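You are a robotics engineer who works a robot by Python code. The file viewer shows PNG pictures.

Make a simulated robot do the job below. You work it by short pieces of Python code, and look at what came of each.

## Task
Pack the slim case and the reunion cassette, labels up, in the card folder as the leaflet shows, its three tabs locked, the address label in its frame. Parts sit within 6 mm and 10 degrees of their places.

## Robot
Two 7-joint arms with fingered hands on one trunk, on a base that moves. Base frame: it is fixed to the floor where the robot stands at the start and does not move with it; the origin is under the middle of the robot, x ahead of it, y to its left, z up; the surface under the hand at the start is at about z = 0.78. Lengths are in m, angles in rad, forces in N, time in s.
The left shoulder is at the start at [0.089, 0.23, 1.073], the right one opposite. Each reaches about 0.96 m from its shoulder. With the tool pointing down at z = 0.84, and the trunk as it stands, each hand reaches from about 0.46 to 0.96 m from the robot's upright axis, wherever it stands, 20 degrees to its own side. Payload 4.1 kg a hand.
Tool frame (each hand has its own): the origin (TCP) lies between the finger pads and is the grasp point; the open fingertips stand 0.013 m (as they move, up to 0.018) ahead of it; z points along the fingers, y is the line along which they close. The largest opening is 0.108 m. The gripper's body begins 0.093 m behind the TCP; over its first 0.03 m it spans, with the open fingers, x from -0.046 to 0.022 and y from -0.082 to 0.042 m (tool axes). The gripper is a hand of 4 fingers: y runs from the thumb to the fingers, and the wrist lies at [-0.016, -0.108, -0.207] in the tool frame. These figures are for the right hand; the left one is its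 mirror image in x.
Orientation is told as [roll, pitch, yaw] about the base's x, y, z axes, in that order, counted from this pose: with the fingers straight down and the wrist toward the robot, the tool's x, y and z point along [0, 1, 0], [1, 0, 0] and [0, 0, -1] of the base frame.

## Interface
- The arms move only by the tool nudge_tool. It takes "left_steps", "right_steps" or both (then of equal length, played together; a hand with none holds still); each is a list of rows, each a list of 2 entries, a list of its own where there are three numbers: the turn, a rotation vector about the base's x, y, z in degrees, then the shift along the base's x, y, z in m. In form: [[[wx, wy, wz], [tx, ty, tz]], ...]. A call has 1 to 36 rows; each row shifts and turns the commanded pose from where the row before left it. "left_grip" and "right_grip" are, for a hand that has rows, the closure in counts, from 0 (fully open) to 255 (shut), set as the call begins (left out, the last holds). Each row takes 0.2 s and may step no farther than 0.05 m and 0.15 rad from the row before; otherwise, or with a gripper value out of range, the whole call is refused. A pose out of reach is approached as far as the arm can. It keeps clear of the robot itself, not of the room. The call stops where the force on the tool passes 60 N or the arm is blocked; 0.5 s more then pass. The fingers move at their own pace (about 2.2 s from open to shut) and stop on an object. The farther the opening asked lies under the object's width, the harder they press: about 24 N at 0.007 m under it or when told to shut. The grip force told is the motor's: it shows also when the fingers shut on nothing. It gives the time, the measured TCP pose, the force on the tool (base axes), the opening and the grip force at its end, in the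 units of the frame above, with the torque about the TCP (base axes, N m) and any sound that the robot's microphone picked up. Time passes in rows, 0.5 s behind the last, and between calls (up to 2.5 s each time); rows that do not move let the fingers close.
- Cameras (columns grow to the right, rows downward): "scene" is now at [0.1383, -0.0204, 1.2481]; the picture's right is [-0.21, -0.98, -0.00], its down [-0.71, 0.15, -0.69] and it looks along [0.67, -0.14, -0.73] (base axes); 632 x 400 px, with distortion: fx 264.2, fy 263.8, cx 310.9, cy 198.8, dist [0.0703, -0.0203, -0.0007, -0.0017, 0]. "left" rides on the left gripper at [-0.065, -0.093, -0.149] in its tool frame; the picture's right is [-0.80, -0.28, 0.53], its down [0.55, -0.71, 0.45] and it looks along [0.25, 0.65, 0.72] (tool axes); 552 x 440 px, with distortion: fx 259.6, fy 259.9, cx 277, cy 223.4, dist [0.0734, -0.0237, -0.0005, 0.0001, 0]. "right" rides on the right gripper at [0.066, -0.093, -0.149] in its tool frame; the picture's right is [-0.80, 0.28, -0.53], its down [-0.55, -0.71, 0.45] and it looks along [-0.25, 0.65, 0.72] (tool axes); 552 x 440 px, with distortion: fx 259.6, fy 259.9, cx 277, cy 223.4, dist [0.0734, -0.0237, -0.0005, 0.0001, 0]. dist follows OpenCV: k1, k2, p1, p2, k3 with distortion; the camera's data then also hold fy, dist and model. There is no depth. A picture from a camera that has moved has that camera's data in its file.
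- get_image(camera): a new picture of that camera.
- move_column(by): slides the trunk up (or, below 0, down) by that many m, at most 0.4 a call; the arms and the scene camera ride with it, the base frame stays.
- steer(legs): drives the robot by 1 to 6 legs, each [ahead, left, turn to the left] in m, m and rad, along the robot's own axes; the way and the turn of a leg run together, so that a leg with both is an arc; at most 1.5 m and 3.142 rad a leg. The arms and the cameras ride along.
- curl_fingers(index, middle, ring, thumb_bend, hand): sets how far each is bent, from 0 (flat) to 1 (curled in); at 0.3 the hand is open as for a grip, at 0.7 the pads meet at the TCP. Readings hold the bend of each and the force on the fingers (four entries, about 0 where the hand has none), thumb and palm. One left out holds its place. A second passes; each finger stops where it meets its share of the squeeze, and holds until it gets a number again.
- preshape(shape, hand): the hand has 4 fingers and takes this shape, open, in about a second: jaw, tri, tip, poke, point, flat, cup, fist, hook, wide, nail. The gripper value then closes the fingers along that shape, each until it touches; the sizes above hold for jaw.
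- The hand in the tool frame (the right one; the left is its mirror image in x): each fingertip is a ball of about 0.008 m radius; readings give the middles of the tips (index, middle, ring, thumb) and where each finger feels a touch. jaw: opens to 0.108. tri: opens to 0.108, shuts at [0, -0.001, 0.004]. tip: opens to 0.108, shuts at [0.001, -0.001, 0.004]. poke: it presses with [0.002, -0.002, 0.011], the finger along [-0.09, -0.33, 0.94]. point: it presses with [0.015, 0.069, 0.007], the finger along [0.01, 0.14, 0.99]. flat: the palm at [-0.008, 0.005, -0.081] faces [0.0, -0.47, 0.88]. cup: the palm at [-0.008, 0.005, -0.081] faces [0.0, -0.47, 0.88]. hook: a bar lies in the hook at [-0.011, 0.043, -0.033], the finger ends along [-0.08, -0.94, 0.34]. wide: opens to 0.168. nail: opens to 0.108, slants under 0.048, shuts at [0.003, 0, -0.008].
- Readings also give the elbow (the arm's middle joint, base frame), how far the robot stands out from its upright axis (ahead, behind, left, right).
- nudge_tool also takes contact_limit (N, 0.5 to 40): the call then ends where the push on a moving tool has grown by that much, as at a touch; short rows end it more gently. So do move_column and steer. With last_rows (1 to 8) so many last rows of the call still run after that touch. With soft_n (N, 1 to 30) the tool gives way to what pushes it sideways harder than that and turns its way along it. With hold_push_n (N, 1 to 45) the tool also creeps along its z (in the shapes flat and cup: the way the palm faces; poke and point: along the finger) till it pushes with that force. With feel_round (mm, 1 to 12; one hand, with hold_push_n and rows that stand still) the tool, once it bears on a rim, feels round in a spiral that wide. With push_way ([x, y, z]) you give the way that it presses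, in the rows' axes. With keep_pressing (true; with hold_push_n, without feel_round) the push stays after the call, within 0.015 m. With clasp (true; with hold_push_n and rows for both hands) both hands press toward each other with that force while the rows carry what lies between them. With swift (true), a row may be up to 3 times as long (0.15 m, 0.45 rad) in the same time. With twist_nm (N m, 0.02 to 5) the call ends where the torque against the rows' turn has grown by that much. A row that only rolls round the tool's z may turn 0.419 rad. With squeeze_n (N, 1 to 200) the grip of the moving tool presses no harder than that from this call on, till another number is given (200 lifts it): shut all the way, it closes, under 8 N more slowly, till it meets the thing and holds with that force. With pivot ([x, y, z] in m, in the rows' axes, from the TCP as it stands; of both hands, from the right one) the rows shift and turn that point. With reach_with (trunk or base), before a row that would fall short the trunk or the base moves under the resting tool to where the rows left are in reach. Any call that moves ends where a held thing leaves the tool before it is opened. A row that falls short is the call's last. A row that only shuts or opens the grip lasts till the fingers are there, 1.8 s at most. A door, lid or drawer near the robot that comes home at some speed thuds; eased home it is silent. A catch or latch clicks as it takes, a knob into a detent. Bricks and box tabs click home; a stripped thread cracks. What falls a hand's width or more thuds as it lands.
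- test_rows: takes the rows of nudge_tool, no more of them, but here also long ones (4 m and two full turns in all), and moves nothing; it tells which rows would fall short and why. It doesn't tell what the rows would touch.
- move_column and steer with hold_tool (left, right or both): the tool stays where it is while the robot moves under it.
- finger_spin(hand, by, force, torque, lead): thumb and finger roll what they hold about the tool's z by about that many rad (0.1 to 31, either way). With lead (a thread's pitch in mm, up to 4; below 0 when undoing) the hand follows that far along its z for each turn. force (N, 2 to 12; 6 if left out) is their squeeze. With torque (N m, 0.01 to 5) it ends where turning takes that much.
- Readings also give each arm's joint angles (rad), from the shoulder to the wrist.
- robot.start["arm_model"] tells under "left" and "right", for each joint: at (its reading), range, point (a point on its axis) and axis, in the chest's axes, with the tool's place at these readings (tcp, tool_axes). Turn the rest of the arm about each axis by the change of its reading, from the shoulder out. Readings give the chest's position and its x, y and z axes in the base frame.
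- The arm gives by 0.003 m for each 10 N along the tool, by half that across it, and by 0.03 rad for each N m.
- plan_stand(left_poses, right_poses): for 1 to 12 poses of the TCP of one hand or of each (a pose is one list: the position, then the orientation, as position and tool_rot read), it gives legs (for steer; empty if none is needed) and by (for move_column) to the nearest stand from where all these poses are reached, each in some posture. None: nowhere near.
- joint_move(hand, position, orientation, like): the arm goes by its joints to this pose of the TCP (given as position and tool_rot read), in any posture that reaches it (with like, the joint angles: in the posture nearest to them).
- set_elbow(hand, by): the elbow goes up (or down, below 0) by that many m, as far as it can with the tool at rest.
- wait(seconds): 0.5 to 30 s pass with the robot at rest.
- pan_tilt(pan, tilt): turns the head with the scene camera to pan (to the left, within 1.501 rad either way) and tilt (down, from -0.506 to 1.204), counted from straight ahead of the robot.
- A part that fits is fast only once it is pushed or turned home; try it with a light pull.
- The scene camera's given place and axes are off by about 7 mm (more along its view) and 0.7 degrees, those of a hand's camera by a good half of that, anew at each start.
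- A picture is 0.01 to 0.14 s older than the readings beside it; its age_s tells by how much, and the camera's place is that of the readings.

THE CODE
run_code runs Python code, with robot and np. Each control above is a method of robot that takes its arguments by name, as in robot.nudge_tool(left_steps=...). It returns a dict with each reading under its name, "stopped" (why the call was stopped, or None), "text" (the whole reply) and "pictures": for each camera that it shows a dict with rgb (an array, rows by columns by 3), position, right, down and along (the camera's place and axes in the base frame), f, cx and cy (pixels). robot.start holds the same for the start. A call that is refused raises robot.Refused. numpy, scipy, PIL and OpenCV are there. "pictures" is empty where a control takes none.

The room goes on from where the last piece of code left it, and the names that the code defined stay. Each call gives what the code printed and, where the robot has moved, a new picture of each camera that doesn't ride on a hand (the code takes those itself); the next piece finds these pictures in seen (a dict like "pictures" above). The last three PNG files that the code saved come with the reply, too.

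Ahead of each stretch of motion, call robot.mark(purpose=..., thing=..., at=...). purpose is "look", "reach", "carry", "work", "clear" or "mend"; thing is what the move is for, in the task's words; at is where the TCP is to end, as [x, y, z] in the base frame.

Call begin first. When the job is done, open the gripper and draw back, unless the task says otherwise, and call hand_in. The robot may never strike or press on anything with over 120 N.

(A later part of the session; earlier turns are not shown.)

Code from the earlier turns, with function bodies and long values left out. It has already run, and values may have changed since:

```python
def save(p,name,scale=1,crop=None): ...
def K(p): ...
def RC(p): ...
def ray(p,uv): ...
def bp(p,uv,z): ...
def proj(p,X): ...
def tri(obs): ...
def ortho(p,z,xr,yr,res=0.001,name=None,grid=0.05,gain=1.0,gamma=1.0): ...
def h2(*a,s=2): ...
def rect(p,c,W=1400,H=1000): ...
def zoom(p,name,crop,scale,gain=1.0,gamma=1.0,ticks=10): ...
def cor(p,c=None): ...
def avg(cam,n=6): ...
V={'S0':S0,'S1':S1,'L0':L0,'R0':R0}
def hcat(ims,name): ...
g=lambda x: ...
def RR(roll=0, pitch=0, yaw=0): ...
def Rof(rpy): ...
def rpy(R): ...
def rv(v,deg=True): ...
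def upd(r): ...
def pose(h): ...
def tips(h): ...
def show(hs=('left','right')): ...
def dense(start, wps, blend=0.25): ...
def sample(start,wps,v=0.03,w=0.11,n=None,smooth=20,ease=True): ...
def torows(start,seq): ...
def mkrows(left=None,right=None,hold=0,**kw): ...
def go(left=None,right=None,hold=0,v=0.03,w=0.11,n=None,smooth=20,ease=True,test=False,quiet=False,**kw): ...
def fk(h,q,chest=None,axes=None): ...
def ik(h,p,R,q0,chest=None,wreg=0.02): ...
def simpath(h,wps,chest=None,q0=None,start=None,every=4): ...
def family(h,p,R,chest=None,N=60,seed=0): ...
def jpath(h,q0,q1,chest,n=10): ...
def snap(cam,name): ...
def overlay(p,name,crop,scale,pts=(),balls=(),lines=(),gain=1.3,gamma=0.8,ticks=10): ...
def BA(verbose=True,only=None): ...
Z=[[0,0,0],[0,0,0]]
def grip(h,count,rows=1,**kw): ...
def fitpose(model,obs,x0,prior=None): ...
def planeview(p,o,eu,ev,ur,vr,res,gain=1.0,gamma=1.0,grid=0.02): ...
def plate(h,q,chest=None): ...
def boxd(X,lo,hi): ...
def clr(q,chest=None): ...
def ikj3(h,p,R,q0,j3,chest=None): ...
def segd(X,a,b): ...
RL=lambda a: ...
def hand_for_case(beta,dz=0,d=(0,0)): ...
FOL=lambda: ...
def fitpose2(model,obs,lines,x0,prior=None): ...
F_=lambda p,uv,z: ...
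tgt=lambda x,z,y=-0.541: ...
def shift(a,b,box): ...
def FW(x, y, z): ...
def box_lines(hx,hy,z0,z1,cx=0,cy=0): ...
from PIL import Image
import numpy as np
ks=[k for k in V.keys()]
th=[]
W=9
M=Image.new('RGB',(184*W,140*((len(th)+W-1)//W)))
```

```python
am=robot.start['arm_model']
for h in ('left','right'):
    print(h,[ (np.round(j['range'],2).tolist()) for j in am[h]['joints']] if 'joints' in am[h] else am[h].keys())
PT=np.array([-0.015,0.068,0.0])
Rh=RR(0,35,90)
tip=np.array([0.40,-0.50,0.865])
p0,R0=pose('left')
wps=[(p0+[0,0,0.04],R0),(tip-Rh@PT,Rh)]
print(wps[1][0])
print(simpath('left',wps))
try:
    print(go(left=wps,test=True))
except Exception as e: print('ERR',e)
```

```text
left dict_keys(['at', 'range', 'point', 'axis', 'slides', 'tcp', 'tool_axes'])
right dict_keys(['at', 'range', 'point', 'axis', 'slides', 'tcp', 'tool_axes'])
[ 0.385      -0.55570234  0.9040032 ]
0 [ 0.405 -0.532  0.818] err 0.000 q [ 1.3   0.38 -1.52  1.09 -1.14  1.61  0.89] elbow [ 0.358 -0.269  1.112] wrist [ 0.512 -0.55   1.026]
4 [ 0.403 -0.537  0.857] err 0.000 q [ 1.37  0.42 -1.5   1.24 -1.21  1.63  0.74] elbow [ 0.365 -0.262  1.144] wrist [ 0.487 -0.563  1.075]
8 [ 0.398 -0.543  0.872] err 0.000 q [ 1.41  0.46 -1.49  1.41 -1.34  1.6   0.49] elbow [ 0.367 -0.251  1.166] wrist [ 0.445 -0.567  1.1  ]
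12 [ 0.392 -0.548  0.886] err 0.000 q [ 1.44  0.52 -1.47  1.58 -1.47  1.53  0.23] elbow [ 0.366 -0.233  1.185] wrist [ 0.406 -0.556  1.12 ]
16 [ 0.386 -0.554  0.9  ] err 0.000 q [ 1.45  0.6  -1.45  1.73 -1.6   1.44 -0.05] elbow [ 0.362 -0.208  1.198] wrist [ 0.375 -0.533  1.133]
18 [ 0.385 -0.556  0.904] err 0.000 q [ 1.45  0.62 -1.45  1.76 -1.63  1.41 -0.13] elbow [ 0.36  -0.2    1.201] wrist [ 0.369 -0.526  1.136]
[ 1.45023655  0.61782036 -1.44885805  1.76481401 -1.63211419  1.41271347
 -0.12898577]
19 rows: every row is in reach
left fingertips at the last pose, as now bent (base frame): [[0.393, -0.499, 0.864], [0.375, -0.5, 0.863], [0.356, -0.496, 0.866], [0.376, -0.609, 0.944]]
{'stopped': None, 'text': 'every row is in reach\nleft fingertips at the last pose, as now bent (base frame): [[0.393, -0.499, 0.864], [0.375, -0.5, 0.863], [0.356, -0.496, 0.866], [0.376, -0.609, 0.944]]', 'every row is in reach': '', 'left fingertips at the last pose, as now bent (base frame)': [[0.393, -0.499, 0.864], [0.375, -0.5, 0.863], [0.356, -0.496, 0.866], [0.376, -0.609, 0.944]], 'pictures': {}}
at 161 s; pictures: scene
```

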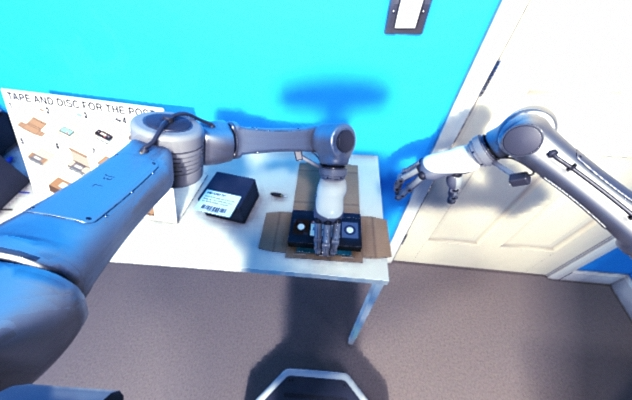

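```python
for h in ('left','right'): print(h,np.round(am[h]['range'],2).tolist())
R43=RR(0,43,90)
w2=wps+[(np.array([0.40,-0.50,0.82])-Rh@PT,Rh),(np.array([0.37,-0.36,0.82])-R43@PT,R43),(np.array([0.37,-0.36,0.788])-R43@PT,R43),(np.array([0.4,-0.47,0.83])-R43@PT,R43),(np.array([0.63,-0.435,0.788])-R43@PT,R43)]
simpath('left',w2,every=3)
FT=np.array([0.0,0.114,-0.02])
Rr=RR(0,0,90)
simpath('right',[(np.array([0.408,-0.72,0.77])-Rr@FT,Rr),(np.array([0.408,-0.60,0.83])-Rr@FT,Rr),(np.array([0.60,-0.64,0.80])-Rr@FT,Rr),(np.array([0.48,-0.60,0.94])-Rr@FT,Rr),(np.array([0.33,-0.56,0.82])-Rr@FT,Rr)],every=3)
```

```text
left [[-1.15, 2.97], [-0.4, 2.57], [-2.57, 2.57], [0.03, 2.51], [-2.86, 2.86], [-2.01, 2.01], [-3.0, 3.0]]
right [[-1.15, 2.97], [-0.4, 2.57], [-2.57, 2.57], [0.03, 2.51], [-2.86, 2.86], [-2.01, 2.01], [-3.0, 3.0]]
0 [ 0.405 -0.532  0.819] err 0.000 q [ 1.3   0.38 -1.52  1.09 -1.14  1.61  0.89] elbow [ 0.358 -0.269  1.112] wrist [ 0.513 -0.55   1.026]
3 [ 0.404 -0.536  0.854] err 0.000 q [ 1.36  0.41 -1.5   1.2  -1.18  1.64  0.79] elbow [ 0.364 -0.264  1.139] wrist [ 0.495 -0.561  1.069]
6 [ 0.4   -0.54   0.866] err 0.000 q [ 1.39  0.44 -1.49  1.34 -1.28  1.62  0.6 ] elbow [ 0.366 -0.257  1.157] wrist [ 0.463 -0.567  1.09 ]
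9 [ 0.395 -0.545  0.877] err 0.000 q [ 1.42  0.48 -1.48  1.47 -1.39  1.58  0.4 ] elbow [ 0.367 -0.245  1.173] wrist [ 0.43  -0.564  1.108]
12 [ 0.391 -0.549  0.888] err 0.000 q [ 1.44  0.53 -1.47  1.61 -1.49  1.52  0.19] elbow [ 0.366 -0.229  1.187] wrist [ 0.4   -0.553  1.122]
15 [ 0.387 -0.554  0.9  ] err 0.000 q [ 1.45  0.59 -1.46  1.72 -1.6   1.45 -0.03] elbow [ 0.362 -0.209  1.198] wrist [ 0.376 -0.534  1.133]
18 [ 0.381 -0.537  0.86 ] err 0.000 q [ 1.38  0.64 -1.49  1.78 -1.71  1.34 -0.14] elbow [ 0.353 -0.182  1.175] wrist [ 0.365 -0.503  1.091]
21 [ 0.363 -0.45   0.864] err 0.000 q [ 1.29  0.93 -1.48  1.97 -1.72  1.23 -0.24] elbow [ 0.306 -0.081  1.185] wrist [ 0.347 -0.397  1.092]
24 [ 0.361 -0.433  0.843] err 0.000 q [ 1.23  0.97 -1.49  1.97 -1.75  1.16 -0.3 ] elbow [ 0.29  -0.061  1.173] wrist [ 0.345 -0.371  1.069]
27 [ 0.384 -0.514  0.874] err 0.000 q [ 1.33  0.78 -1.45  1.86 -1.69  1.24 -0.22] elbow [ 0.334 -0.131  1.177] wrist [ 0.368 -0.452  1.099]
30 [ 0.469 -0.507  0.861] err 0.000 q [ 1.31  0.74 -1.44  1.56 -1.62  1.23 -0.48] elbow [ 0.338 -0.144  1.166] wrist [ 0.453 -0.445  1.086]
33 [ 0.556 -0.494  0.845] err 0.000 q [ 1.3   0.65 -1.41  1.21 -1.55  1.24 -0.77] elbow [ 0.347 -0.174  1.15 ] wrist [ 0.54  -0.432  1.07 ]
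36 [ 0.615 -0.485  0.834] err 0.000 q [ 1.3   0.54 -1.39  0.9  -1.51  1.26 -0.98] elbow [ 0.355 -0.211  1.137] wrist [ 0.599 -0.423  1.06 ]
0 [ 0.453 -0.782  0.882] err 0.000 q [ 0.55  0.98 -0.47  1.98  1.54 -1.32 -0.61] elbow [ 0.157 -1.06   1.03 ] wrist [ 0.45  -0.891  1.089]
3 [ 0.429 -0.81   0.812] err 0.000 q [ 0.44  0.97 -0.49  1.92  1.55 -1.28 -0.83] elbow [ 0.126 -1.065  1.01 ] wrist [ 0.436 -0.919  1.019]
6 [ 0.408 -0.811  0.762] err 0.000 q [ 0.38  0.94 -0.53  1.88  1.53 -1.26 -0.97] elbow [ 0.111 -1.06   0.991] wrist [ 0.424 -0.919  0.969]
9 [ 0.408 -0.732  0.801] err 0.000 q [ 0.46  0.87 -0.59  2.01  1.43 -1.28 -0.73] elbow [ 0.143 -1.036  0.982] wrist [ 0.424 -0.84   1.008]
12 [ 0.478 -0.729  0.799] err 0.000 q [ 0.61  0.78 -0.61  1.76  1.47 -1.32 -0.83] elbow [ 0.193 -1.002  0.988] wrist [ 0.494 -0.837  1.006]
15 [ 0.563 -0.746  0.786] err 0.000 q [ 0.78  0.67 -0.63  1.35  1.52 -1.36 -1.07] elbow [ 0.251 -0.954  1.007] wrist [ 0.579 -0.855  0.993]
18 [ 0.563 -0.742  0.823] err 0.000 q [ 0.8   0.7  -0.61  1.42  1.54 -1.39 -0.99] elbow [ 0.254 -0.962  1.019] wrist [ 0.579 -0.85   1.03 ]
21 [ 0.507 -0.723  0.888] err 0.000 q [ 0.75  0.8  -0.56  1.76  1.56 -1.43 -0.75] elbow [ 0.23  -0.999  1.029] wrist [ 0.523 -0.831  1.095]
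24 [ 0.443 -0.704  0.89 ] err 0.000 q [ 0.65  0.85 -0.55  2.02  1.52 -1.39 -0.59] elbow [ 0.198 -1.021  1.016] wrist [ 0.459 -0.812  1.097]
27 [ 0.375 -0.686  0.836] err 0.000 q [ 0.48  0.85 -0.61  2.19  1.36 -1.31 -0.53] elbow [ 0.149 -1.03   0.979] wrist [ 0.392 -0.794  1.043]
30 [ 0.33  -0.674  0.8  ] err 0.000 q [ 0.37  0.83 -0.66  2.27  1.23 -1.27 -0.5 ] elbow [ 0.113 -1.03   0.955] wrist [ 0.346 -0.782  1.007]
at 161 s; pictures: none, as the robot has not moved
```

```python
robot.mark(purpose="clear",thing="reunion cassette",at=list(np.round(wps[1][0],3)))
r=go(left=wps,v=0.03,w=0.13)
r=robot.preshape(shape='point',hand='left'); upd(r)
robot.mark(purpose="reach",thing="card folder, right side wall",at=[0.408,-0.835,0.80])
r=robot.preshape(shape='flat',hand='right'); upd(r); show()
print(r['left_fingertips'],r['right_fingertips'],r['left_bend'],r['right_bend'])
p=snap('left','LZ'); q=snap('right','RD'); s=snap('scene','S20')
save(p,'a.png',2); save(q,'b.png',2); save(s,'c.png',4,(250,80,500,300))
```

```text
t 164.7 stopped None base [-0.1063, -0.5288, -0.007] chest [-0.1017, -0.5302, 1.1956]
left pos [0.3848, -0.5564, 0.9019] rpy [ 0.4 35.  90.5] F [0.8, -0.7, 0.8] M [-0.01, 0.0, 0.01] w 0.1219 gf 0.1 wide
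   elbow [0.3585, -0.1977, 1.2009] q [1.445, 0.621, -1.443, 1.773, -1.635, 1.419, -0.124] ff [0.1, 0.0, 0.0, 0.1, 0.1, 0.1]
   tips [[0.3931, -0.5003, 0.8628], [0.3745, -0.5007, 0.8628], [0.3563, -0.4982, 0.8644], [0.3771, -0.611, 0.9415]]
  >> left joints allow a turn about the tool's z of: [4.538, -5.934]
t 167.2 stopped None base [-0.1063, -0.5288, -0.007] chest [-0.1017, -0.5302, 1.1956]
left pos [0.3848, -0.5566, 0.9022] rpy [ 0.4 34.8 90.4] F [-0.7, 0.4, 0.5] M [-0.01, 0.0, 0.0] w 0.0 gf 0.1 point
   elbow [0.3585, -0.1977, 1.2009] q [1.445, 0.62, -1.442, 1.773, -1.634, 1.421, -0.122] ff [0.0, 0.0, 0.0, 0.0, 0.0, 0.0]
   tips [[0.4002, -0.5006, 0.8631], [0.3745, -0.527, 0.957], [0.3589, -0.5256, 0.9642], [0.395, -0.5117, 0.9069]]
right pos [0.4585, -0.7804, 0.8884] rpy [-0.2  0.  80.2] F [-0.5, -0.1, -0.2] M [0.02, 0.02, 0.02] w 0.0 gf 0.0 flat
   elbow [0.1595, -1.0608, 1.0327] q [0.567, 0.974, -0.469, 1.988, 1.539, -1.325, -0.586] ff [0.0, 0.0, 0.1, 0.0, 0.1, 0.0]
   tips [[0.4631, -0.6818, 0.9086], [0.4885, -0.6742, 0.905], [0.5095, -0.687, 0.9099], [0.4531, -0.7279, 0.9156]]
[[-0.0157, 0.0682, 0.0001], [0.0105, -0.0069, -0.0618], [0.0262, -0.0098, -0.0685], [-0.0103, 0.0342, -0.0295]] [[0.0122, 0.0979, -0.0202], [-0.0116, 0.1098, -0.0166], [-0.0344, 0.1007, -0.0214], [0.0142, 0.0508, -0.0272]] [0.27, 0.99, 1.0, 0.98] [0.04, 0.03, 0.02, 0.3]
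at 167 s; pictures: scene, a.png, b.png, c.png
```

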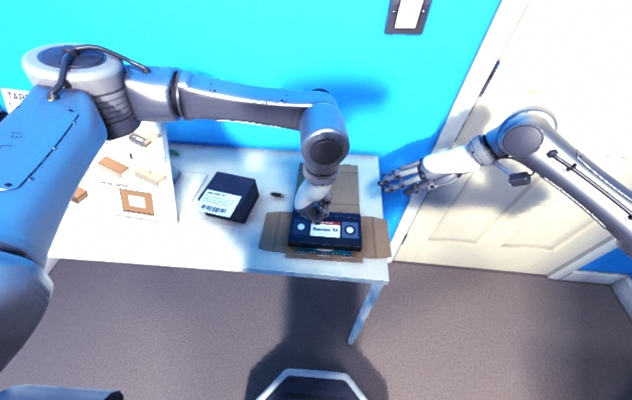

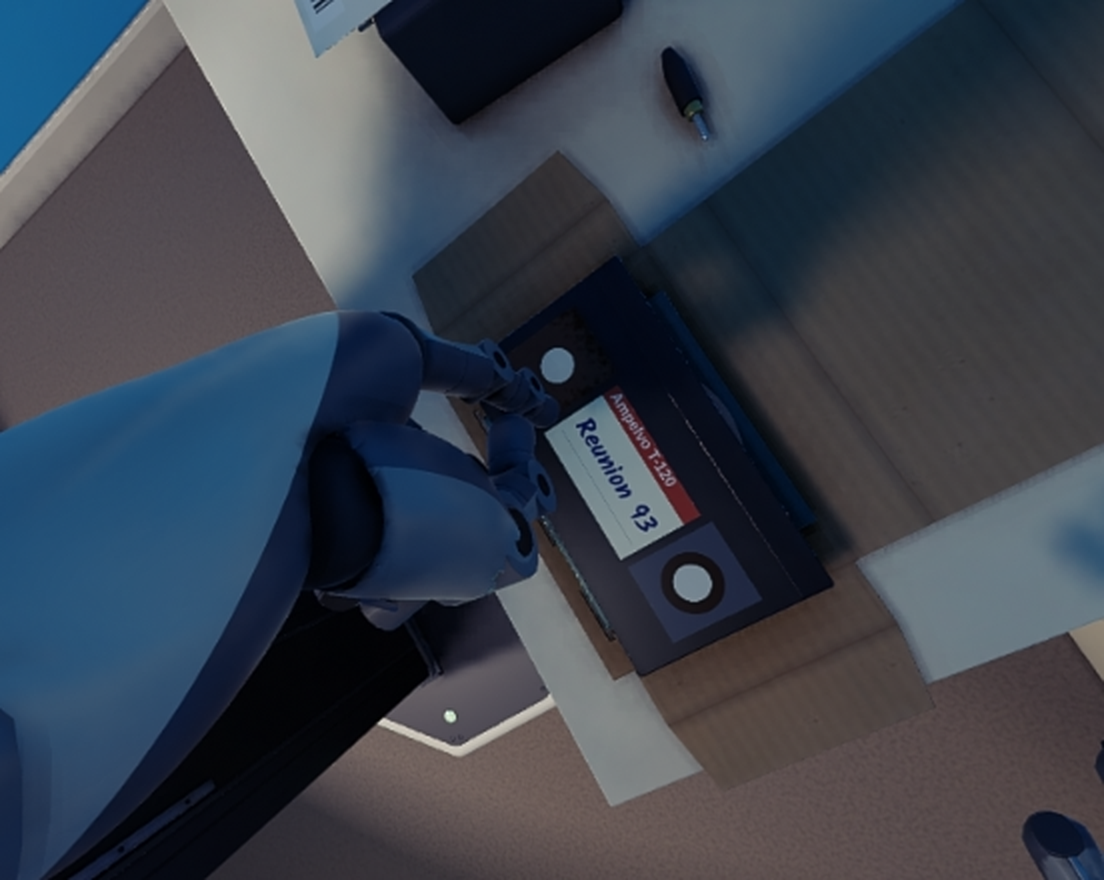

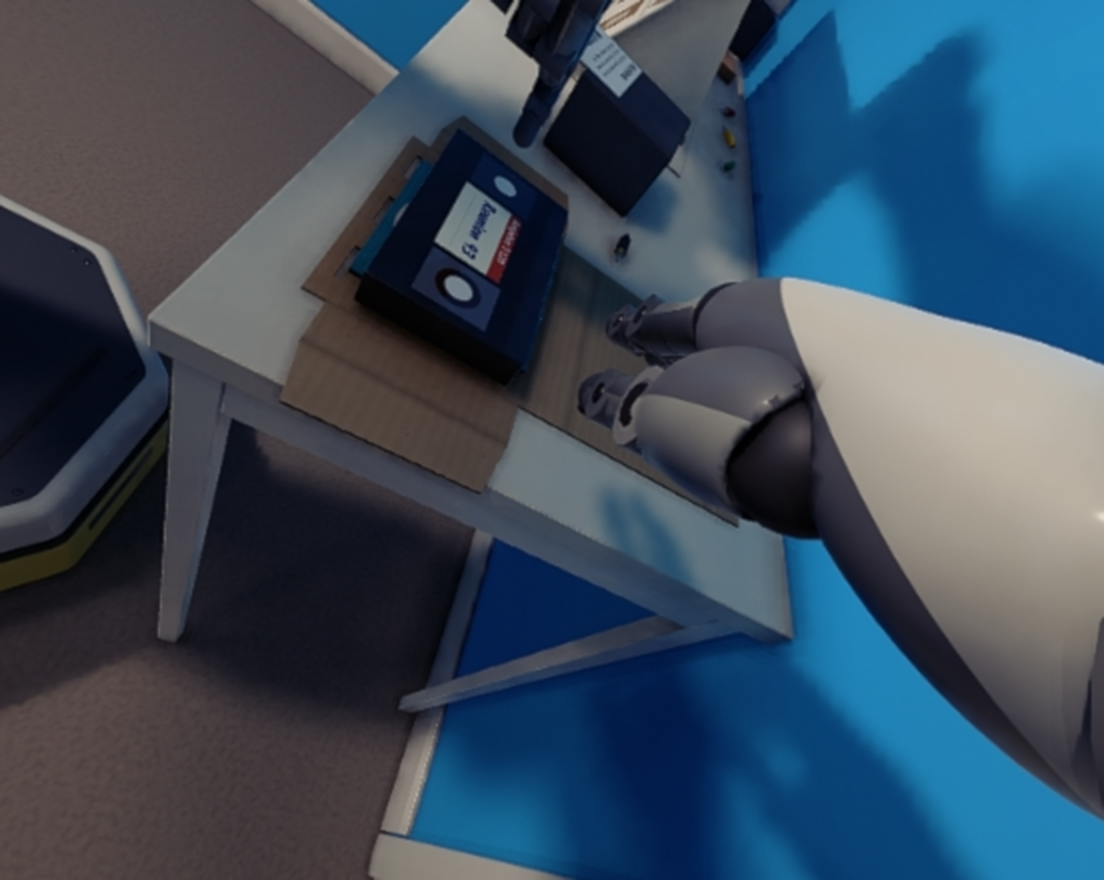

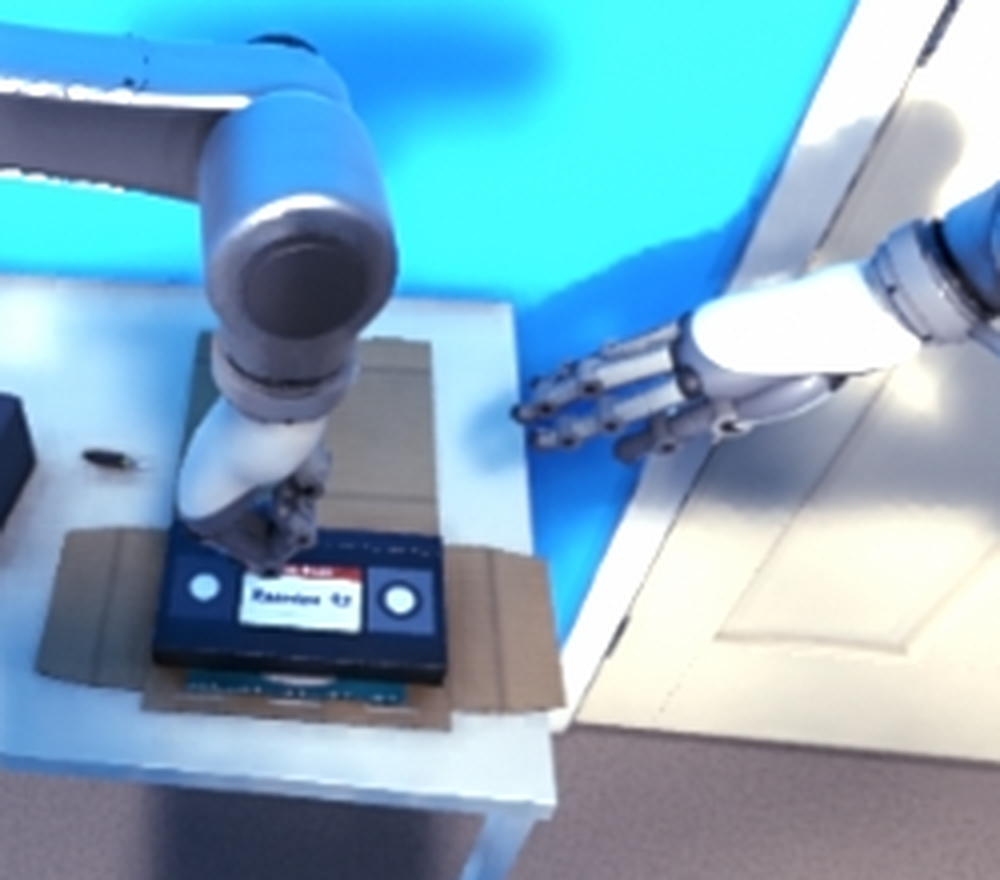

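```python
PT=np.array([-0.0157,0.0682,0.0001]); MT=np.array([-0.0116,0.1098,-0.0166])
print('table edge',bp(V['LZ'],[(306,402),(351,386),(465,341),(551,310)],0.78)); print('flap edge',bp(V['LZ'],[(360,393),(467,352),(279,75.5),(206.5,138)],0.7817))
Rr=RR(0,-12,89)
def RT(x,y,z,R=None): 
    R=Rr if R is None else R
    return (np.array([x,y,z])-R@MT,R)
def LT(x,y,z,R): return (np.array([x,y,z])-R@PT,R)
wl=[LT(0.406,-0.515,0.845,Rh),LT(0.408,-0.52,0.826,Rh)]
wr=[RT(0.42,-0.735,0.84),RT(0.406,-0.735,0.775),RT(0.406,-0.727,0.763)]
print(go(left=wl,right=wr,test=True)['text'])
```

```text
table edge [[ 0.28786279 -0.69489817  0.78      ]
 [ 0.34457233 -0.69916908  0.78      ]
 [ 0.46730338 -0.70269171  0.78      ]
 [ 0.53985973 -0.70627642  0.78      ]]
flap edge [[ 0.3497313  -0.70795329  0.7817    ]
 [ 0.46286025 -0.71115991  0.7817    ]
 [ 0.46848487 -0.36919377  0.7817    ]
 [ 0.35608028 -0.36729652  0.7817    ]]
9 rows: every row is in reach
left fingertips at the last pose, as now bent (base frame): [[0.407, -0.519, 0.827], [0.38, -0.545, 0.92], [0.364, -0.544, 0.927], [0.403, -0.53, 0.87]]
right fingertips at the last pose, as now bent (base frame): [[0.382, -0.738, 0.763], [0.406, -0.726, 0.763], [0.429, -0.735, 0.765], [0.379, -0.785, 0.76]]
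every row is in reach
left fingertips at the last pose, as now bent (base frame): [[0.407, -0.519, 0.827], [0.38, -0.545, 0.92], [0.364, -0.544, 0.927], [0.403, -0.53, 0.87]]
right fingertips at the last pose, as now bent (base frame): [[0.382, -0.738, 0.763], [0.406, -0.726, 0.763], [0.429, -0.735, 0.765], [0.379, -0.785, 0.76]]
at 167 s; pictures: scene
```

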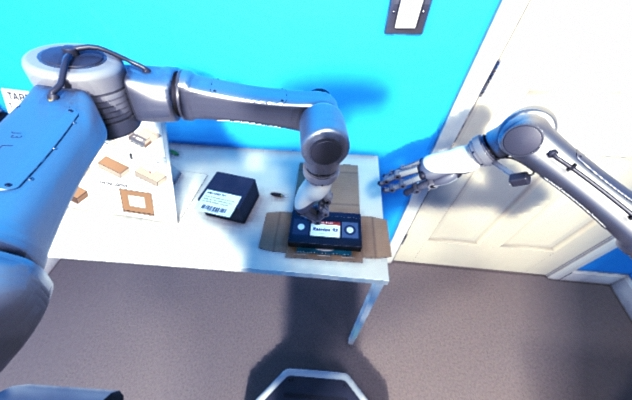

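```python
Rr=RR(0,-10,89)
wr=[RT(0.42,-0.735,0.84),RT(0.406,-0.735,0.778),RT(0.406,-0.727,0.763),RT(0.406,-0.7165,0.762)]
robot.mark(purpose="reach",thing="card folder, right side wall",at=list(np.round(wr[-1][0],3)))
r=go(left=wl,right=wr,v=0.02,quiet=True)
robot.mark(purpose="work",thing="hold the cassette and folder down",at=list(np.round(LT(0.408,-0.52,0.82,Rh)[0],3)))
r=robot.nudge_tool(left_steps=[Z]*6,hold_push_n=4,push_way=[0,0,-1],keep_pressing=True); upd(r); show()
print(r['text'][:200])
p=snap('left','La'); q=snap('right','RE')
save(p,'a.png',2); save(q,'b.png',2)
```

```text
t 171.6 stopped None base [-0.1063, -0.5287, -0.007] chest [-0.1034, -0.5317, 1.1951]
left pos [0.3928, -0.5738, 0.8598] rpy [-0.2 35.  90.1] F [-0.6, 0.7, 4.8] M [0.32, -0.06, 0.0] w 0.0 gf 0.0 point
   elbow [0.3572, -0.2204, 1.1724] q [1.398, 0.548, -1.478, 1.689, -1.698, 1.374, -0.134] ff [4.9, 0.0, 0.1, 0.0, 0.0, 0.0]
   tips [[0.4075, -0.5187, 0.8222], [0.382, -0.544, 0.9143], [0.3663, -0.5426, 0.9214], [0.4029, -0.5288, 0.8644]]
right pos [0.3917, -0.8211, 0.7259] rpy [-0.1 -9.8 88.9] F [0.7, 0.4, 0.6] M [0.01, 0.0, 0.01] w 0.0 gf 0.0 flat
   elbow [0.0778, -1.0563, 0.966] q [0.262, 0.904, -0.433, 1.782, 1.667, -1.216, -1.182] ff [0.0, 0.0, 0.0, 0.0, 0.0, 0.1]
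   tips [[0.3817, -0.7255, 0.7649], [0.4056, -0.7114, 0.7667], [0.4278, -0.7262, 0.7642], [0.3779, -0.7731, 0.7649]]
  >> left_mean force: [0.17, -0.09, 0.68]
  >> left_still pressing with: 4
  >> left_touch: [[-0.0108, 0.0755, 0.0057], -, -, -]
  >> right_mean force: [0.1, 0.27, 0.16]
  >> left joints allow a turn about the tool's z of: [1.571, -6.109]
t: 171.6
left_position: [0.3928, -0.5738, 0.8598]
left_tool_rot: [-0.004, 0.611, 1.572]
left_contact_force: [-0.6, 0.7, 4.8]
left_mean force: [0.17, -0.09, 0.68]
left_still pressing with: 4
left_momen
at 172 s; pictures: scene, a.png, b.png
```

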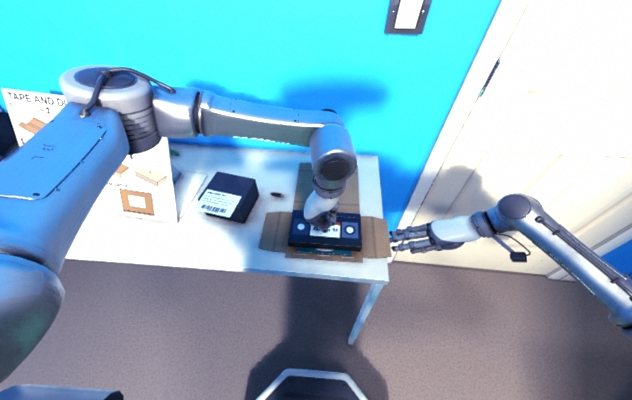

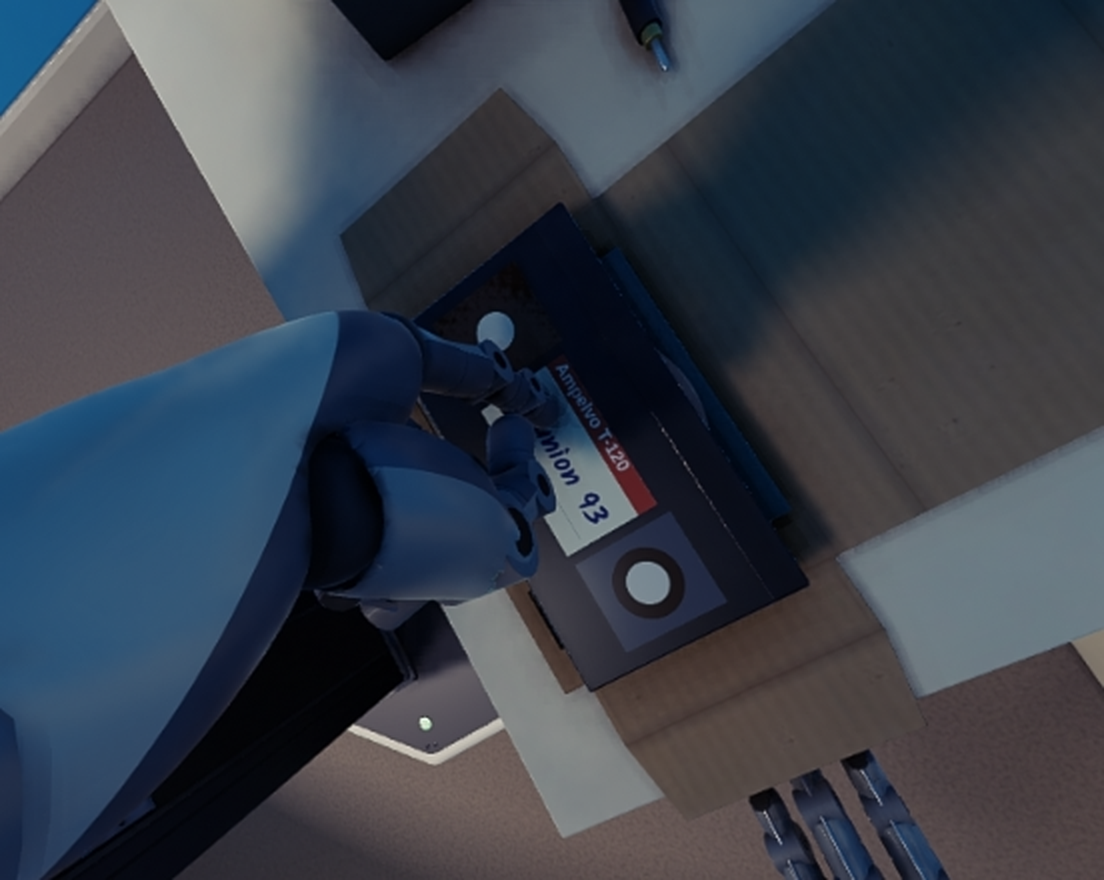

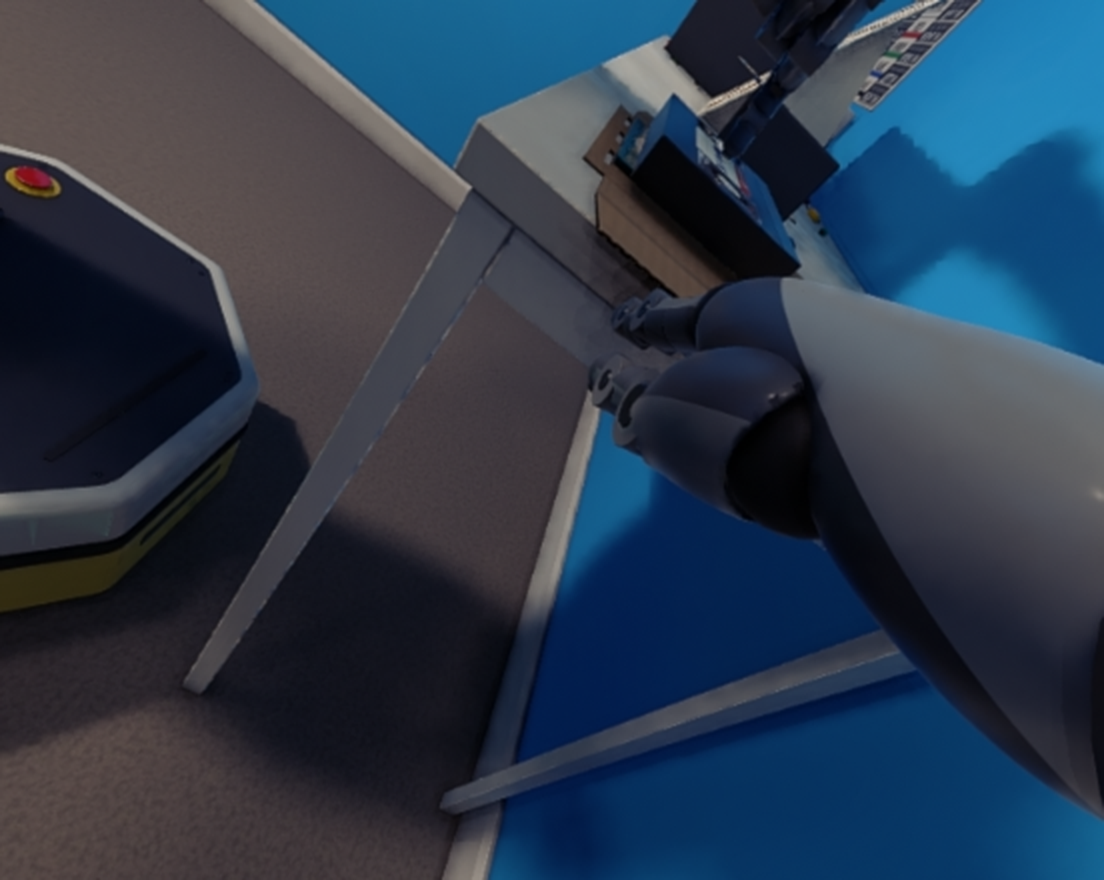

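```python
print(r['right_fingertips'])
MT=np.array(r['right_fingertips'][1])
def tippath(h,pts,R,T,step=0.003):
    # rows moving tool-point T through pts with fixed orientation
    p,Rc=pose(h); cur=p+Rc@T; rows=[]
    for q in pts:
        q=np.array(q,float); n=max(1,int(np.ceil(np.linalg.norm(q-cur)/step)))
        rows+=[[[0,0,0],list((q-cur)/n)]]*n; cur=q
    return rows
robot.mark(purpose="work",thing="card folder, right side wall",at=list(np.round(RT(0.406,-0.647,0.809)[0],3)))
rows=tippath('right',[(0.4056,-0.7105,0.770),(0.4056,-0.7105,0.779),(0.4056,-0.708,0.787),(0.4056,-0.702,0.793),(0.4056,-0.692,0.798)],Rr,MT,step=0.004)
r=robot.nudge_tool(right_steps=rows+[Z]*3,contact_limit=5); upd(r); show()
p=snap('left','Lb'); q=snap('right','RF')
save(p,'a.png',2); save(q,'b.png',2)
```

```text
[[0.0117, 0.1006, -0.0222], [-0.0119, 0.1153, -0.0215], [-0.0344, 0.1007, -0.0214], [0.0146, 0.0537, -0.0303]]
t 175.3 stopped None base [-0.1063, -0.5288, -0.007] chest [-0.1032, -0.532, 1.1949]
left pos [0.3928, -0.575, 0.8594] rpy [-0.1 34.8 90.1] F [0.0, 1.1, 4.1] M [0.27, -0.01, 0.05] w 0.1036 gf 0.1 point
   elbow [0.3621, -0.2233, 1.1724] q [1.401, 0.545, -1.478, 1.686, -1.698, 1.377, -0.133] ff [3.6, 0.0, 0.0, 0.0, 0.0, 0.0]
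   tips [[0.4077, -0.5197, 0.8207], [0.3822, -0.5454, 0.9141], [0.3665, -0.544, 0.9212], [0.403, -0.5301, 0.8641]]
right pos [0.3924, -0.8015, 0.757] rpy [ 0.  -9.8 88.9] F [-0.4, -1.1, -1.9] M [-0.08, 0.0, 0.0] w 0.0 gf 0.1 flat
   elbow [0.0804, -1.0602, 0.9726] q [0.278, 0.923, -0.428, 1.874, 1.655, -1.216, -1.077] ff [0.0, 2.3, 0.1, 0.0, 0.1, 0.0]
   tips [[0.3819, -0.706, 0.7971], [0.4062, -0.6939, 0.7941], [0.4286, -0.7066, 0.7952], [0.3787, -0.7535, 0.796]]
  >> left_mean force: [0.04, 0.47, 4.09]
  >> left_still pressing with: 4
  >> left_touch: [[-0.0099, 0.0746, 0.0047], -, -, -]
  >> right_mean force: [-0.16, -1.8, -1.33]
  >> right_touch: [-, [-0.0118, 0.1166, -0.0275], -, -]
  >> right joints allow a turn about the tool's z of: [2.967, -2.618]
at 176 s; pictures: scene, a.png, b.png
```

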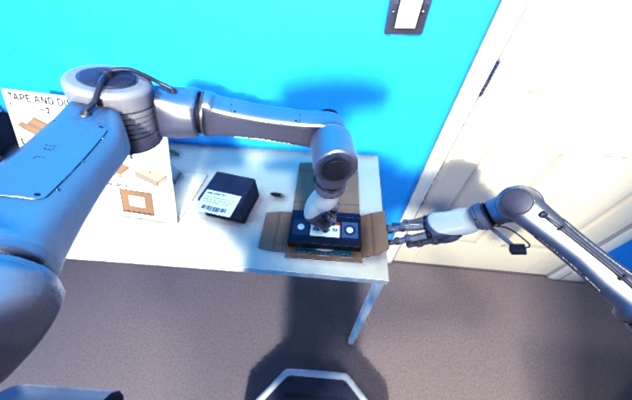

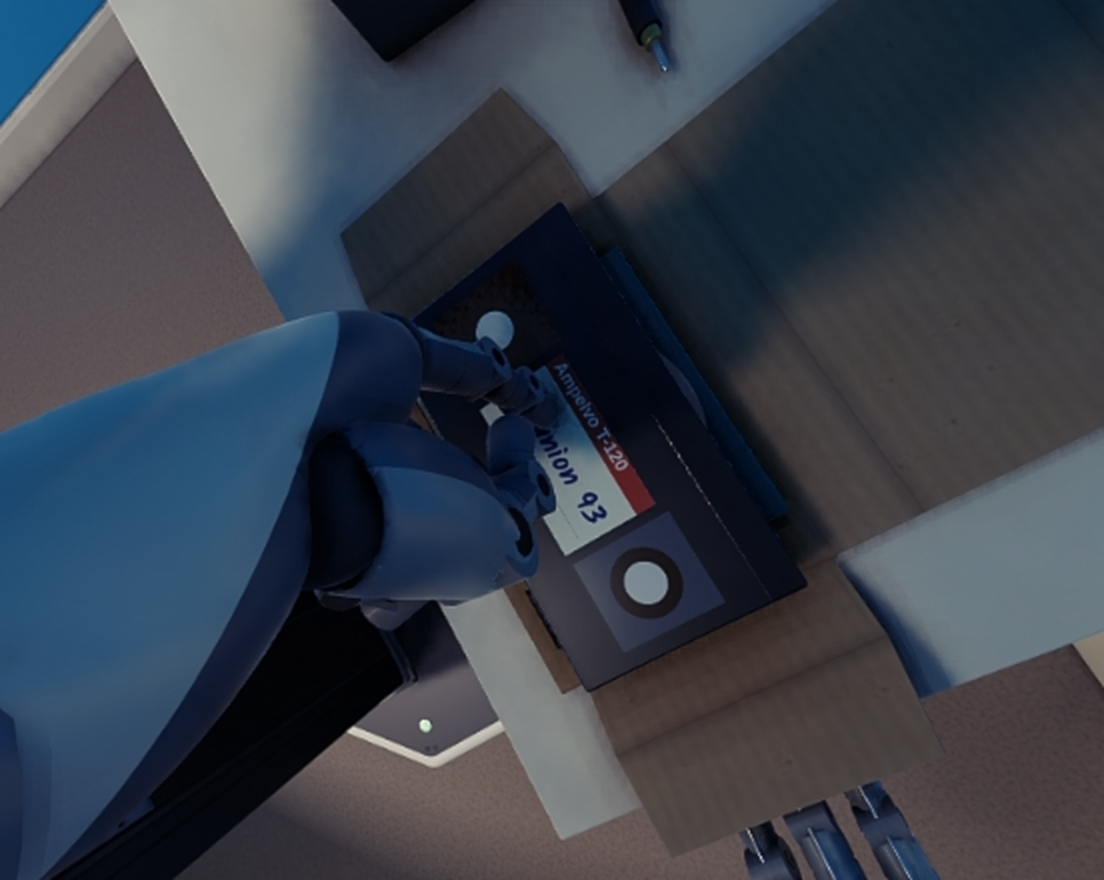

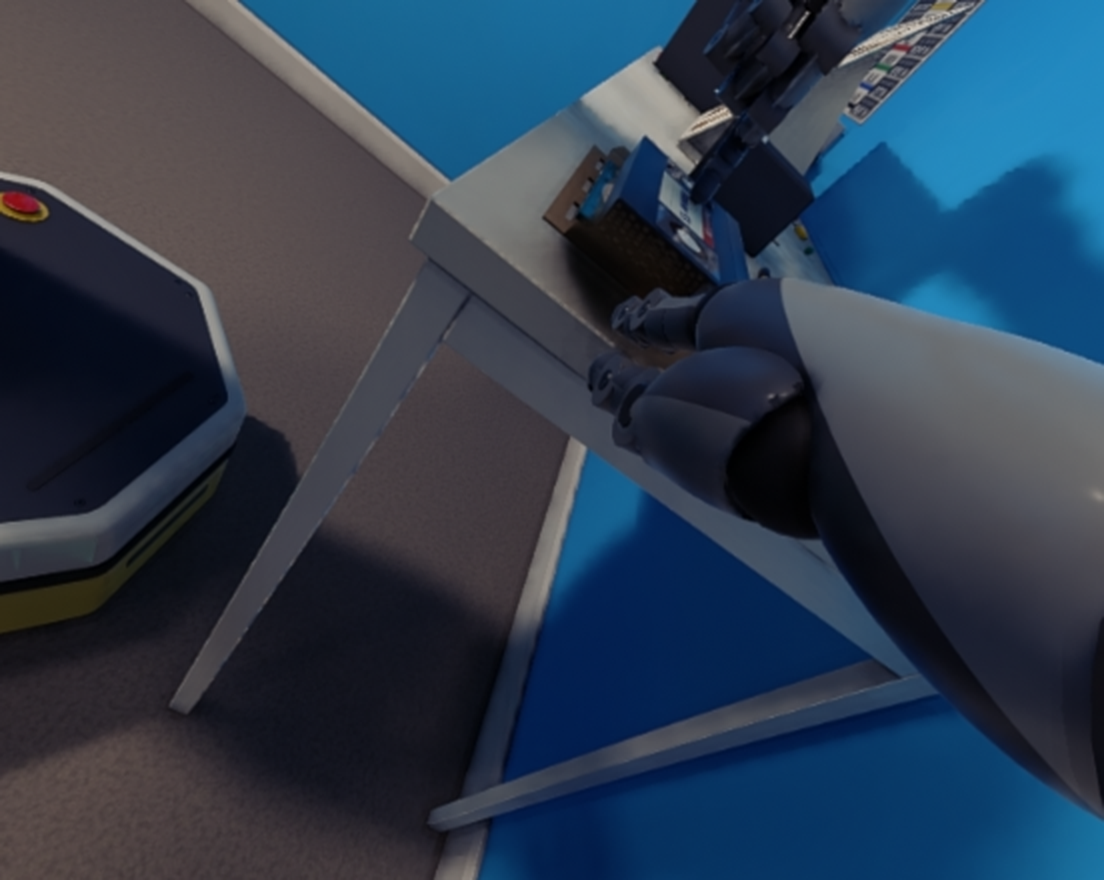

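```python
HR=np.array([-0.6375,0.781])
def arcR(th,r,d,x=0.4056):
    t=np.radians(th); return (x,HR[0]-r*np.cos(t)-d*np.sin(t),HR[1]+r*np.sin(t)-d*np.cos(t))
r=robot.nudge_tool(left_steps=[Z]*2,hold_push_n=7,push_way=[0,0,-1],keep_pressing=True); upd(r)
print(r['left_contact_force'],r.get('left_touch'))
pts=[arcR(th,0.0574-(th-20)*0.00011,0.0073) for th in range(30,61,10)]
rows=tippath('right',pts,Rr,MT,step=0.005)
r=robot.nudge_tool(right_steps=rows+[Z]*3,contact_limit=6); upd(r); show()
p=snap('left','Lc'); q=snap('right','RG')
save(p,'a.png',2); save(q,'b.png',2)
```

```text
[-0.7, 0.1, 7.4] [[-0.0112, 0.0742, 0.0052], None, None, None]
t 179.3 stopped None base [-0.1063, -0.5287, -0.007] chest [-0.1024, -0.531, 1.1964]
left pos [0.3914, -0.5746, 0.8607] rpy [-0.3 34.7 90.1] F [-0.1, -0.1, 7.9] M [0.35, 0.0, 0.07] w 0.0 gf 0.2 point
   elbow [0.3621, -0.2233, 1.1724] q [1.401, 0.543, -1.48, 1.684, -1.698, 1.381, -0.131] ff [6.7, 0.0, 0.0, 0.0, 0.1, 0.0]
   tips [[0.4067, -0.5188, 0.8215], [0.3805, -0.5452, 0.9154], [0.3647, -0.5438, 0.9225], [0.4014, -0.5296, 0.8656]]
right pos [0.3919, -0.7799, 0.7819] rpy [-0.2 -9.6 89. ] F [-0.3, -1.7, -2.0] M [-0.12, 0.01, -0.02] w 0.0 gf 0.1 flat
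   elbow [0.0882, -1.0594, 0.9742] q [0.304, 0.923, -0.436, 1.948, 1.63, -1.216, -0.977] ff [0.0, 2.1, 0.0, 0.0, 0.1, 0.0]
   tips [[0.3803, -0.6842, 0.8217], [0.4059, -0.6694, 0.8235], [0.4278, -0.6848, 0.8199], [0.378, -0.7318, 0.8207]]
  >> left_mean force: [-0.38, 0.3, 7.38]
  >> left_still pressing with: 7
  >> left_touch: [[-0.0107, 0.0753, 0.005], -, -, -]
  >> right_mean force: [0.09, -1.47, -2.14]
  >> right_touch: [-, [-0.0108, 0.1252, -0.0218], -, -]
  >> right joints allow a turn about the tool's z of: [2.793, -2.793]
at 179 s; pictures: scene, a.png, b.png
```

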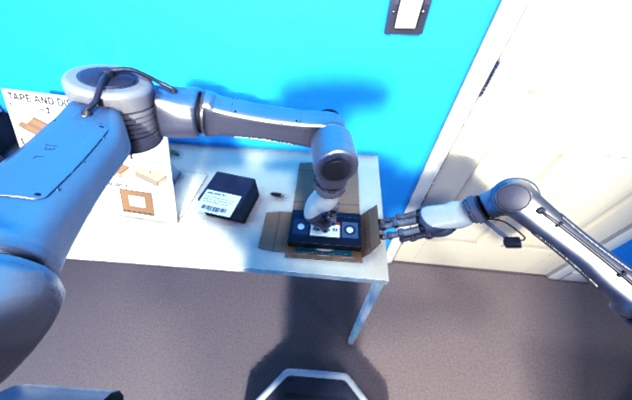

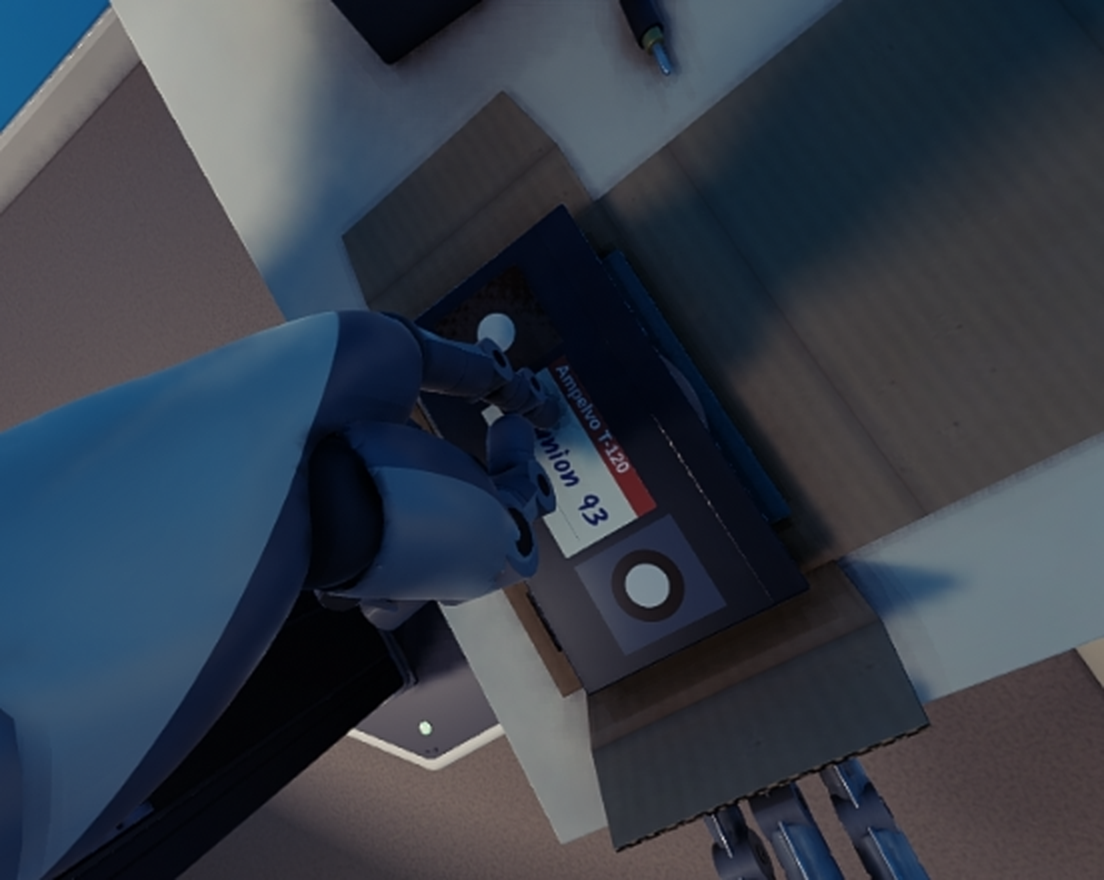

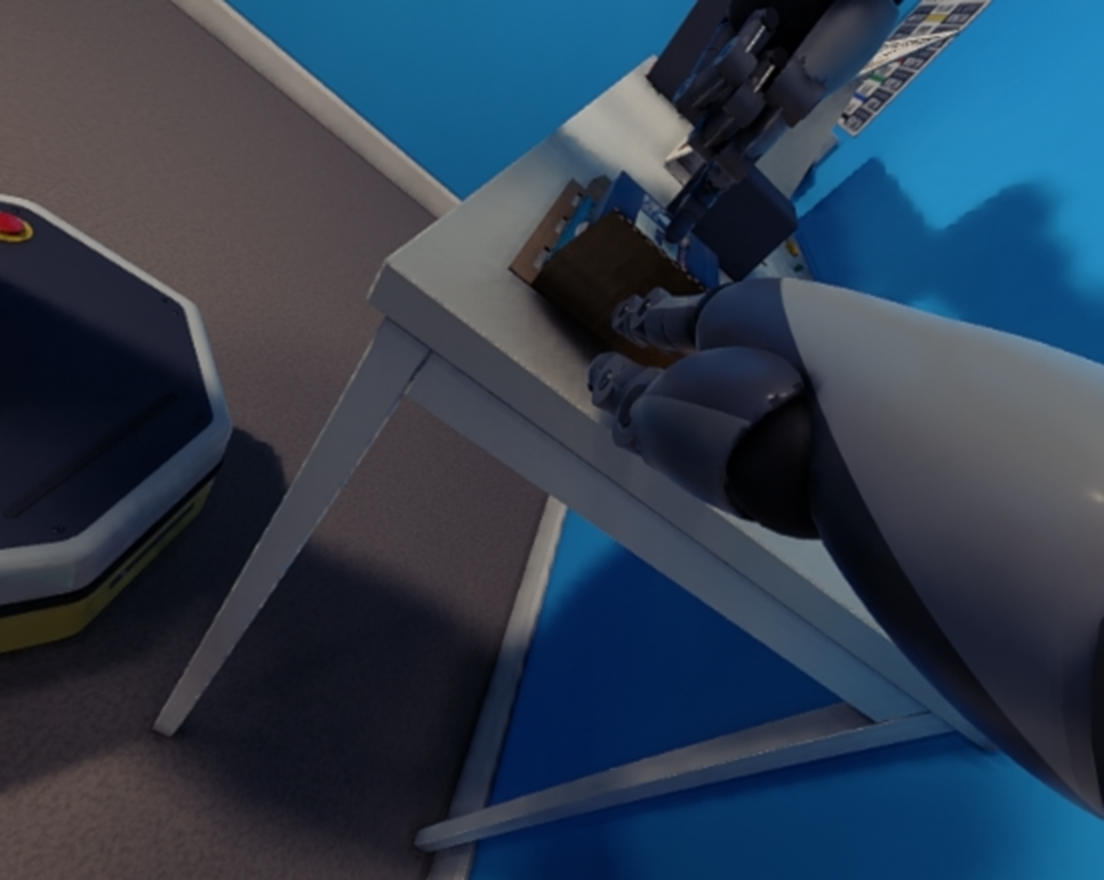

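```python
pts=[arcR(70,0.051,0.0105),arcR(80,0.048,0.0105),arcR(90,0.045,0.0105),arcR(98,0.043,0.0105)]
print(np.round(pts,4))
rows=tippath('right',pts,Rr,MT,step=0.005)
r=robot.nudge_tool(right_steps=rows+[Z]*3,contact_limit=5); upd(r); show()
p=snap('left','Ld'); q=snap('right','RH')
save(p,'a.png',2); save(q,'b.png',2)
```

```text
[[ 0.4056 -0.6648  0.8253]
 [ 0.4056 -0.6562  0.8264]
 [ 0.4056 -0.648   0.826 ]
 [ 0.4056 -0.6419  0.825 ]]
t 181.8 stopped None base [-0.1064, -0.5287, -0.007] chest [-0.1028, -0.5309, 1.1965]
left pos [0.3912, -0.5745, 0.8605] rpy [-0.2 34.5 90. ] F [-0.4, -0.2, 7.8] M [0.46, -0.05, 0.01] w 0.1037 gf 0.1 point
   elbow [0.3621, -0.2233, 1.1724] q [1.401, 0.543, -1.48, 1.684, -1.7, 1.381, -0.131] ff [7.4, 0.1, 0.1, 0.0, 0.0, 0.1]
   tips [[0.4066, -0.5186, 0.8214], [0.3804, -0.5452, 0.9153], [0.3647, -0.5438, 0.9224], [0.4014, -0.5296, 0.8654]]
right pos [0.3914, -0.7538, 0.7847] rpy [ -0.2 -10.1  88.9] F [-0.2, -1.7, 0.2] M [0.13, -0.02, -0.03] w 0.0 gf 0.2 flat
   elbow [0.0955, -1.0523, 0.9687] q [0.321, 0.894, -0.463, 1.983, 1.588, -1.199, -0.915] ff [0.0, 1.6, 0.1, 0.0, 0.0, 0.1]
   tips [[0.3809, -0.658, 0.824], [0.4037, -0.6449, 0.8239], [0.4283, -0.6571, 0.8248], [0.3777, -0.706, 0.8239]]
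  >> left_mean force: [-0.45, 0.27, 7.33]
  >> left_still pressing with: 7
  >> left_touch: [[-0.0116, 0.0744, 0.0048], -, -, -]
  >> right_mean force: [0.25, -1.87, 0.86]
  >> right_touch: [-, [-0.0113, 0.1219, -0.0186], -, -]
  >> right joints allow a turn about the tool's z of: [2.793, -2.967]
at 182 s; pictures: scene, a.png, b.png
```

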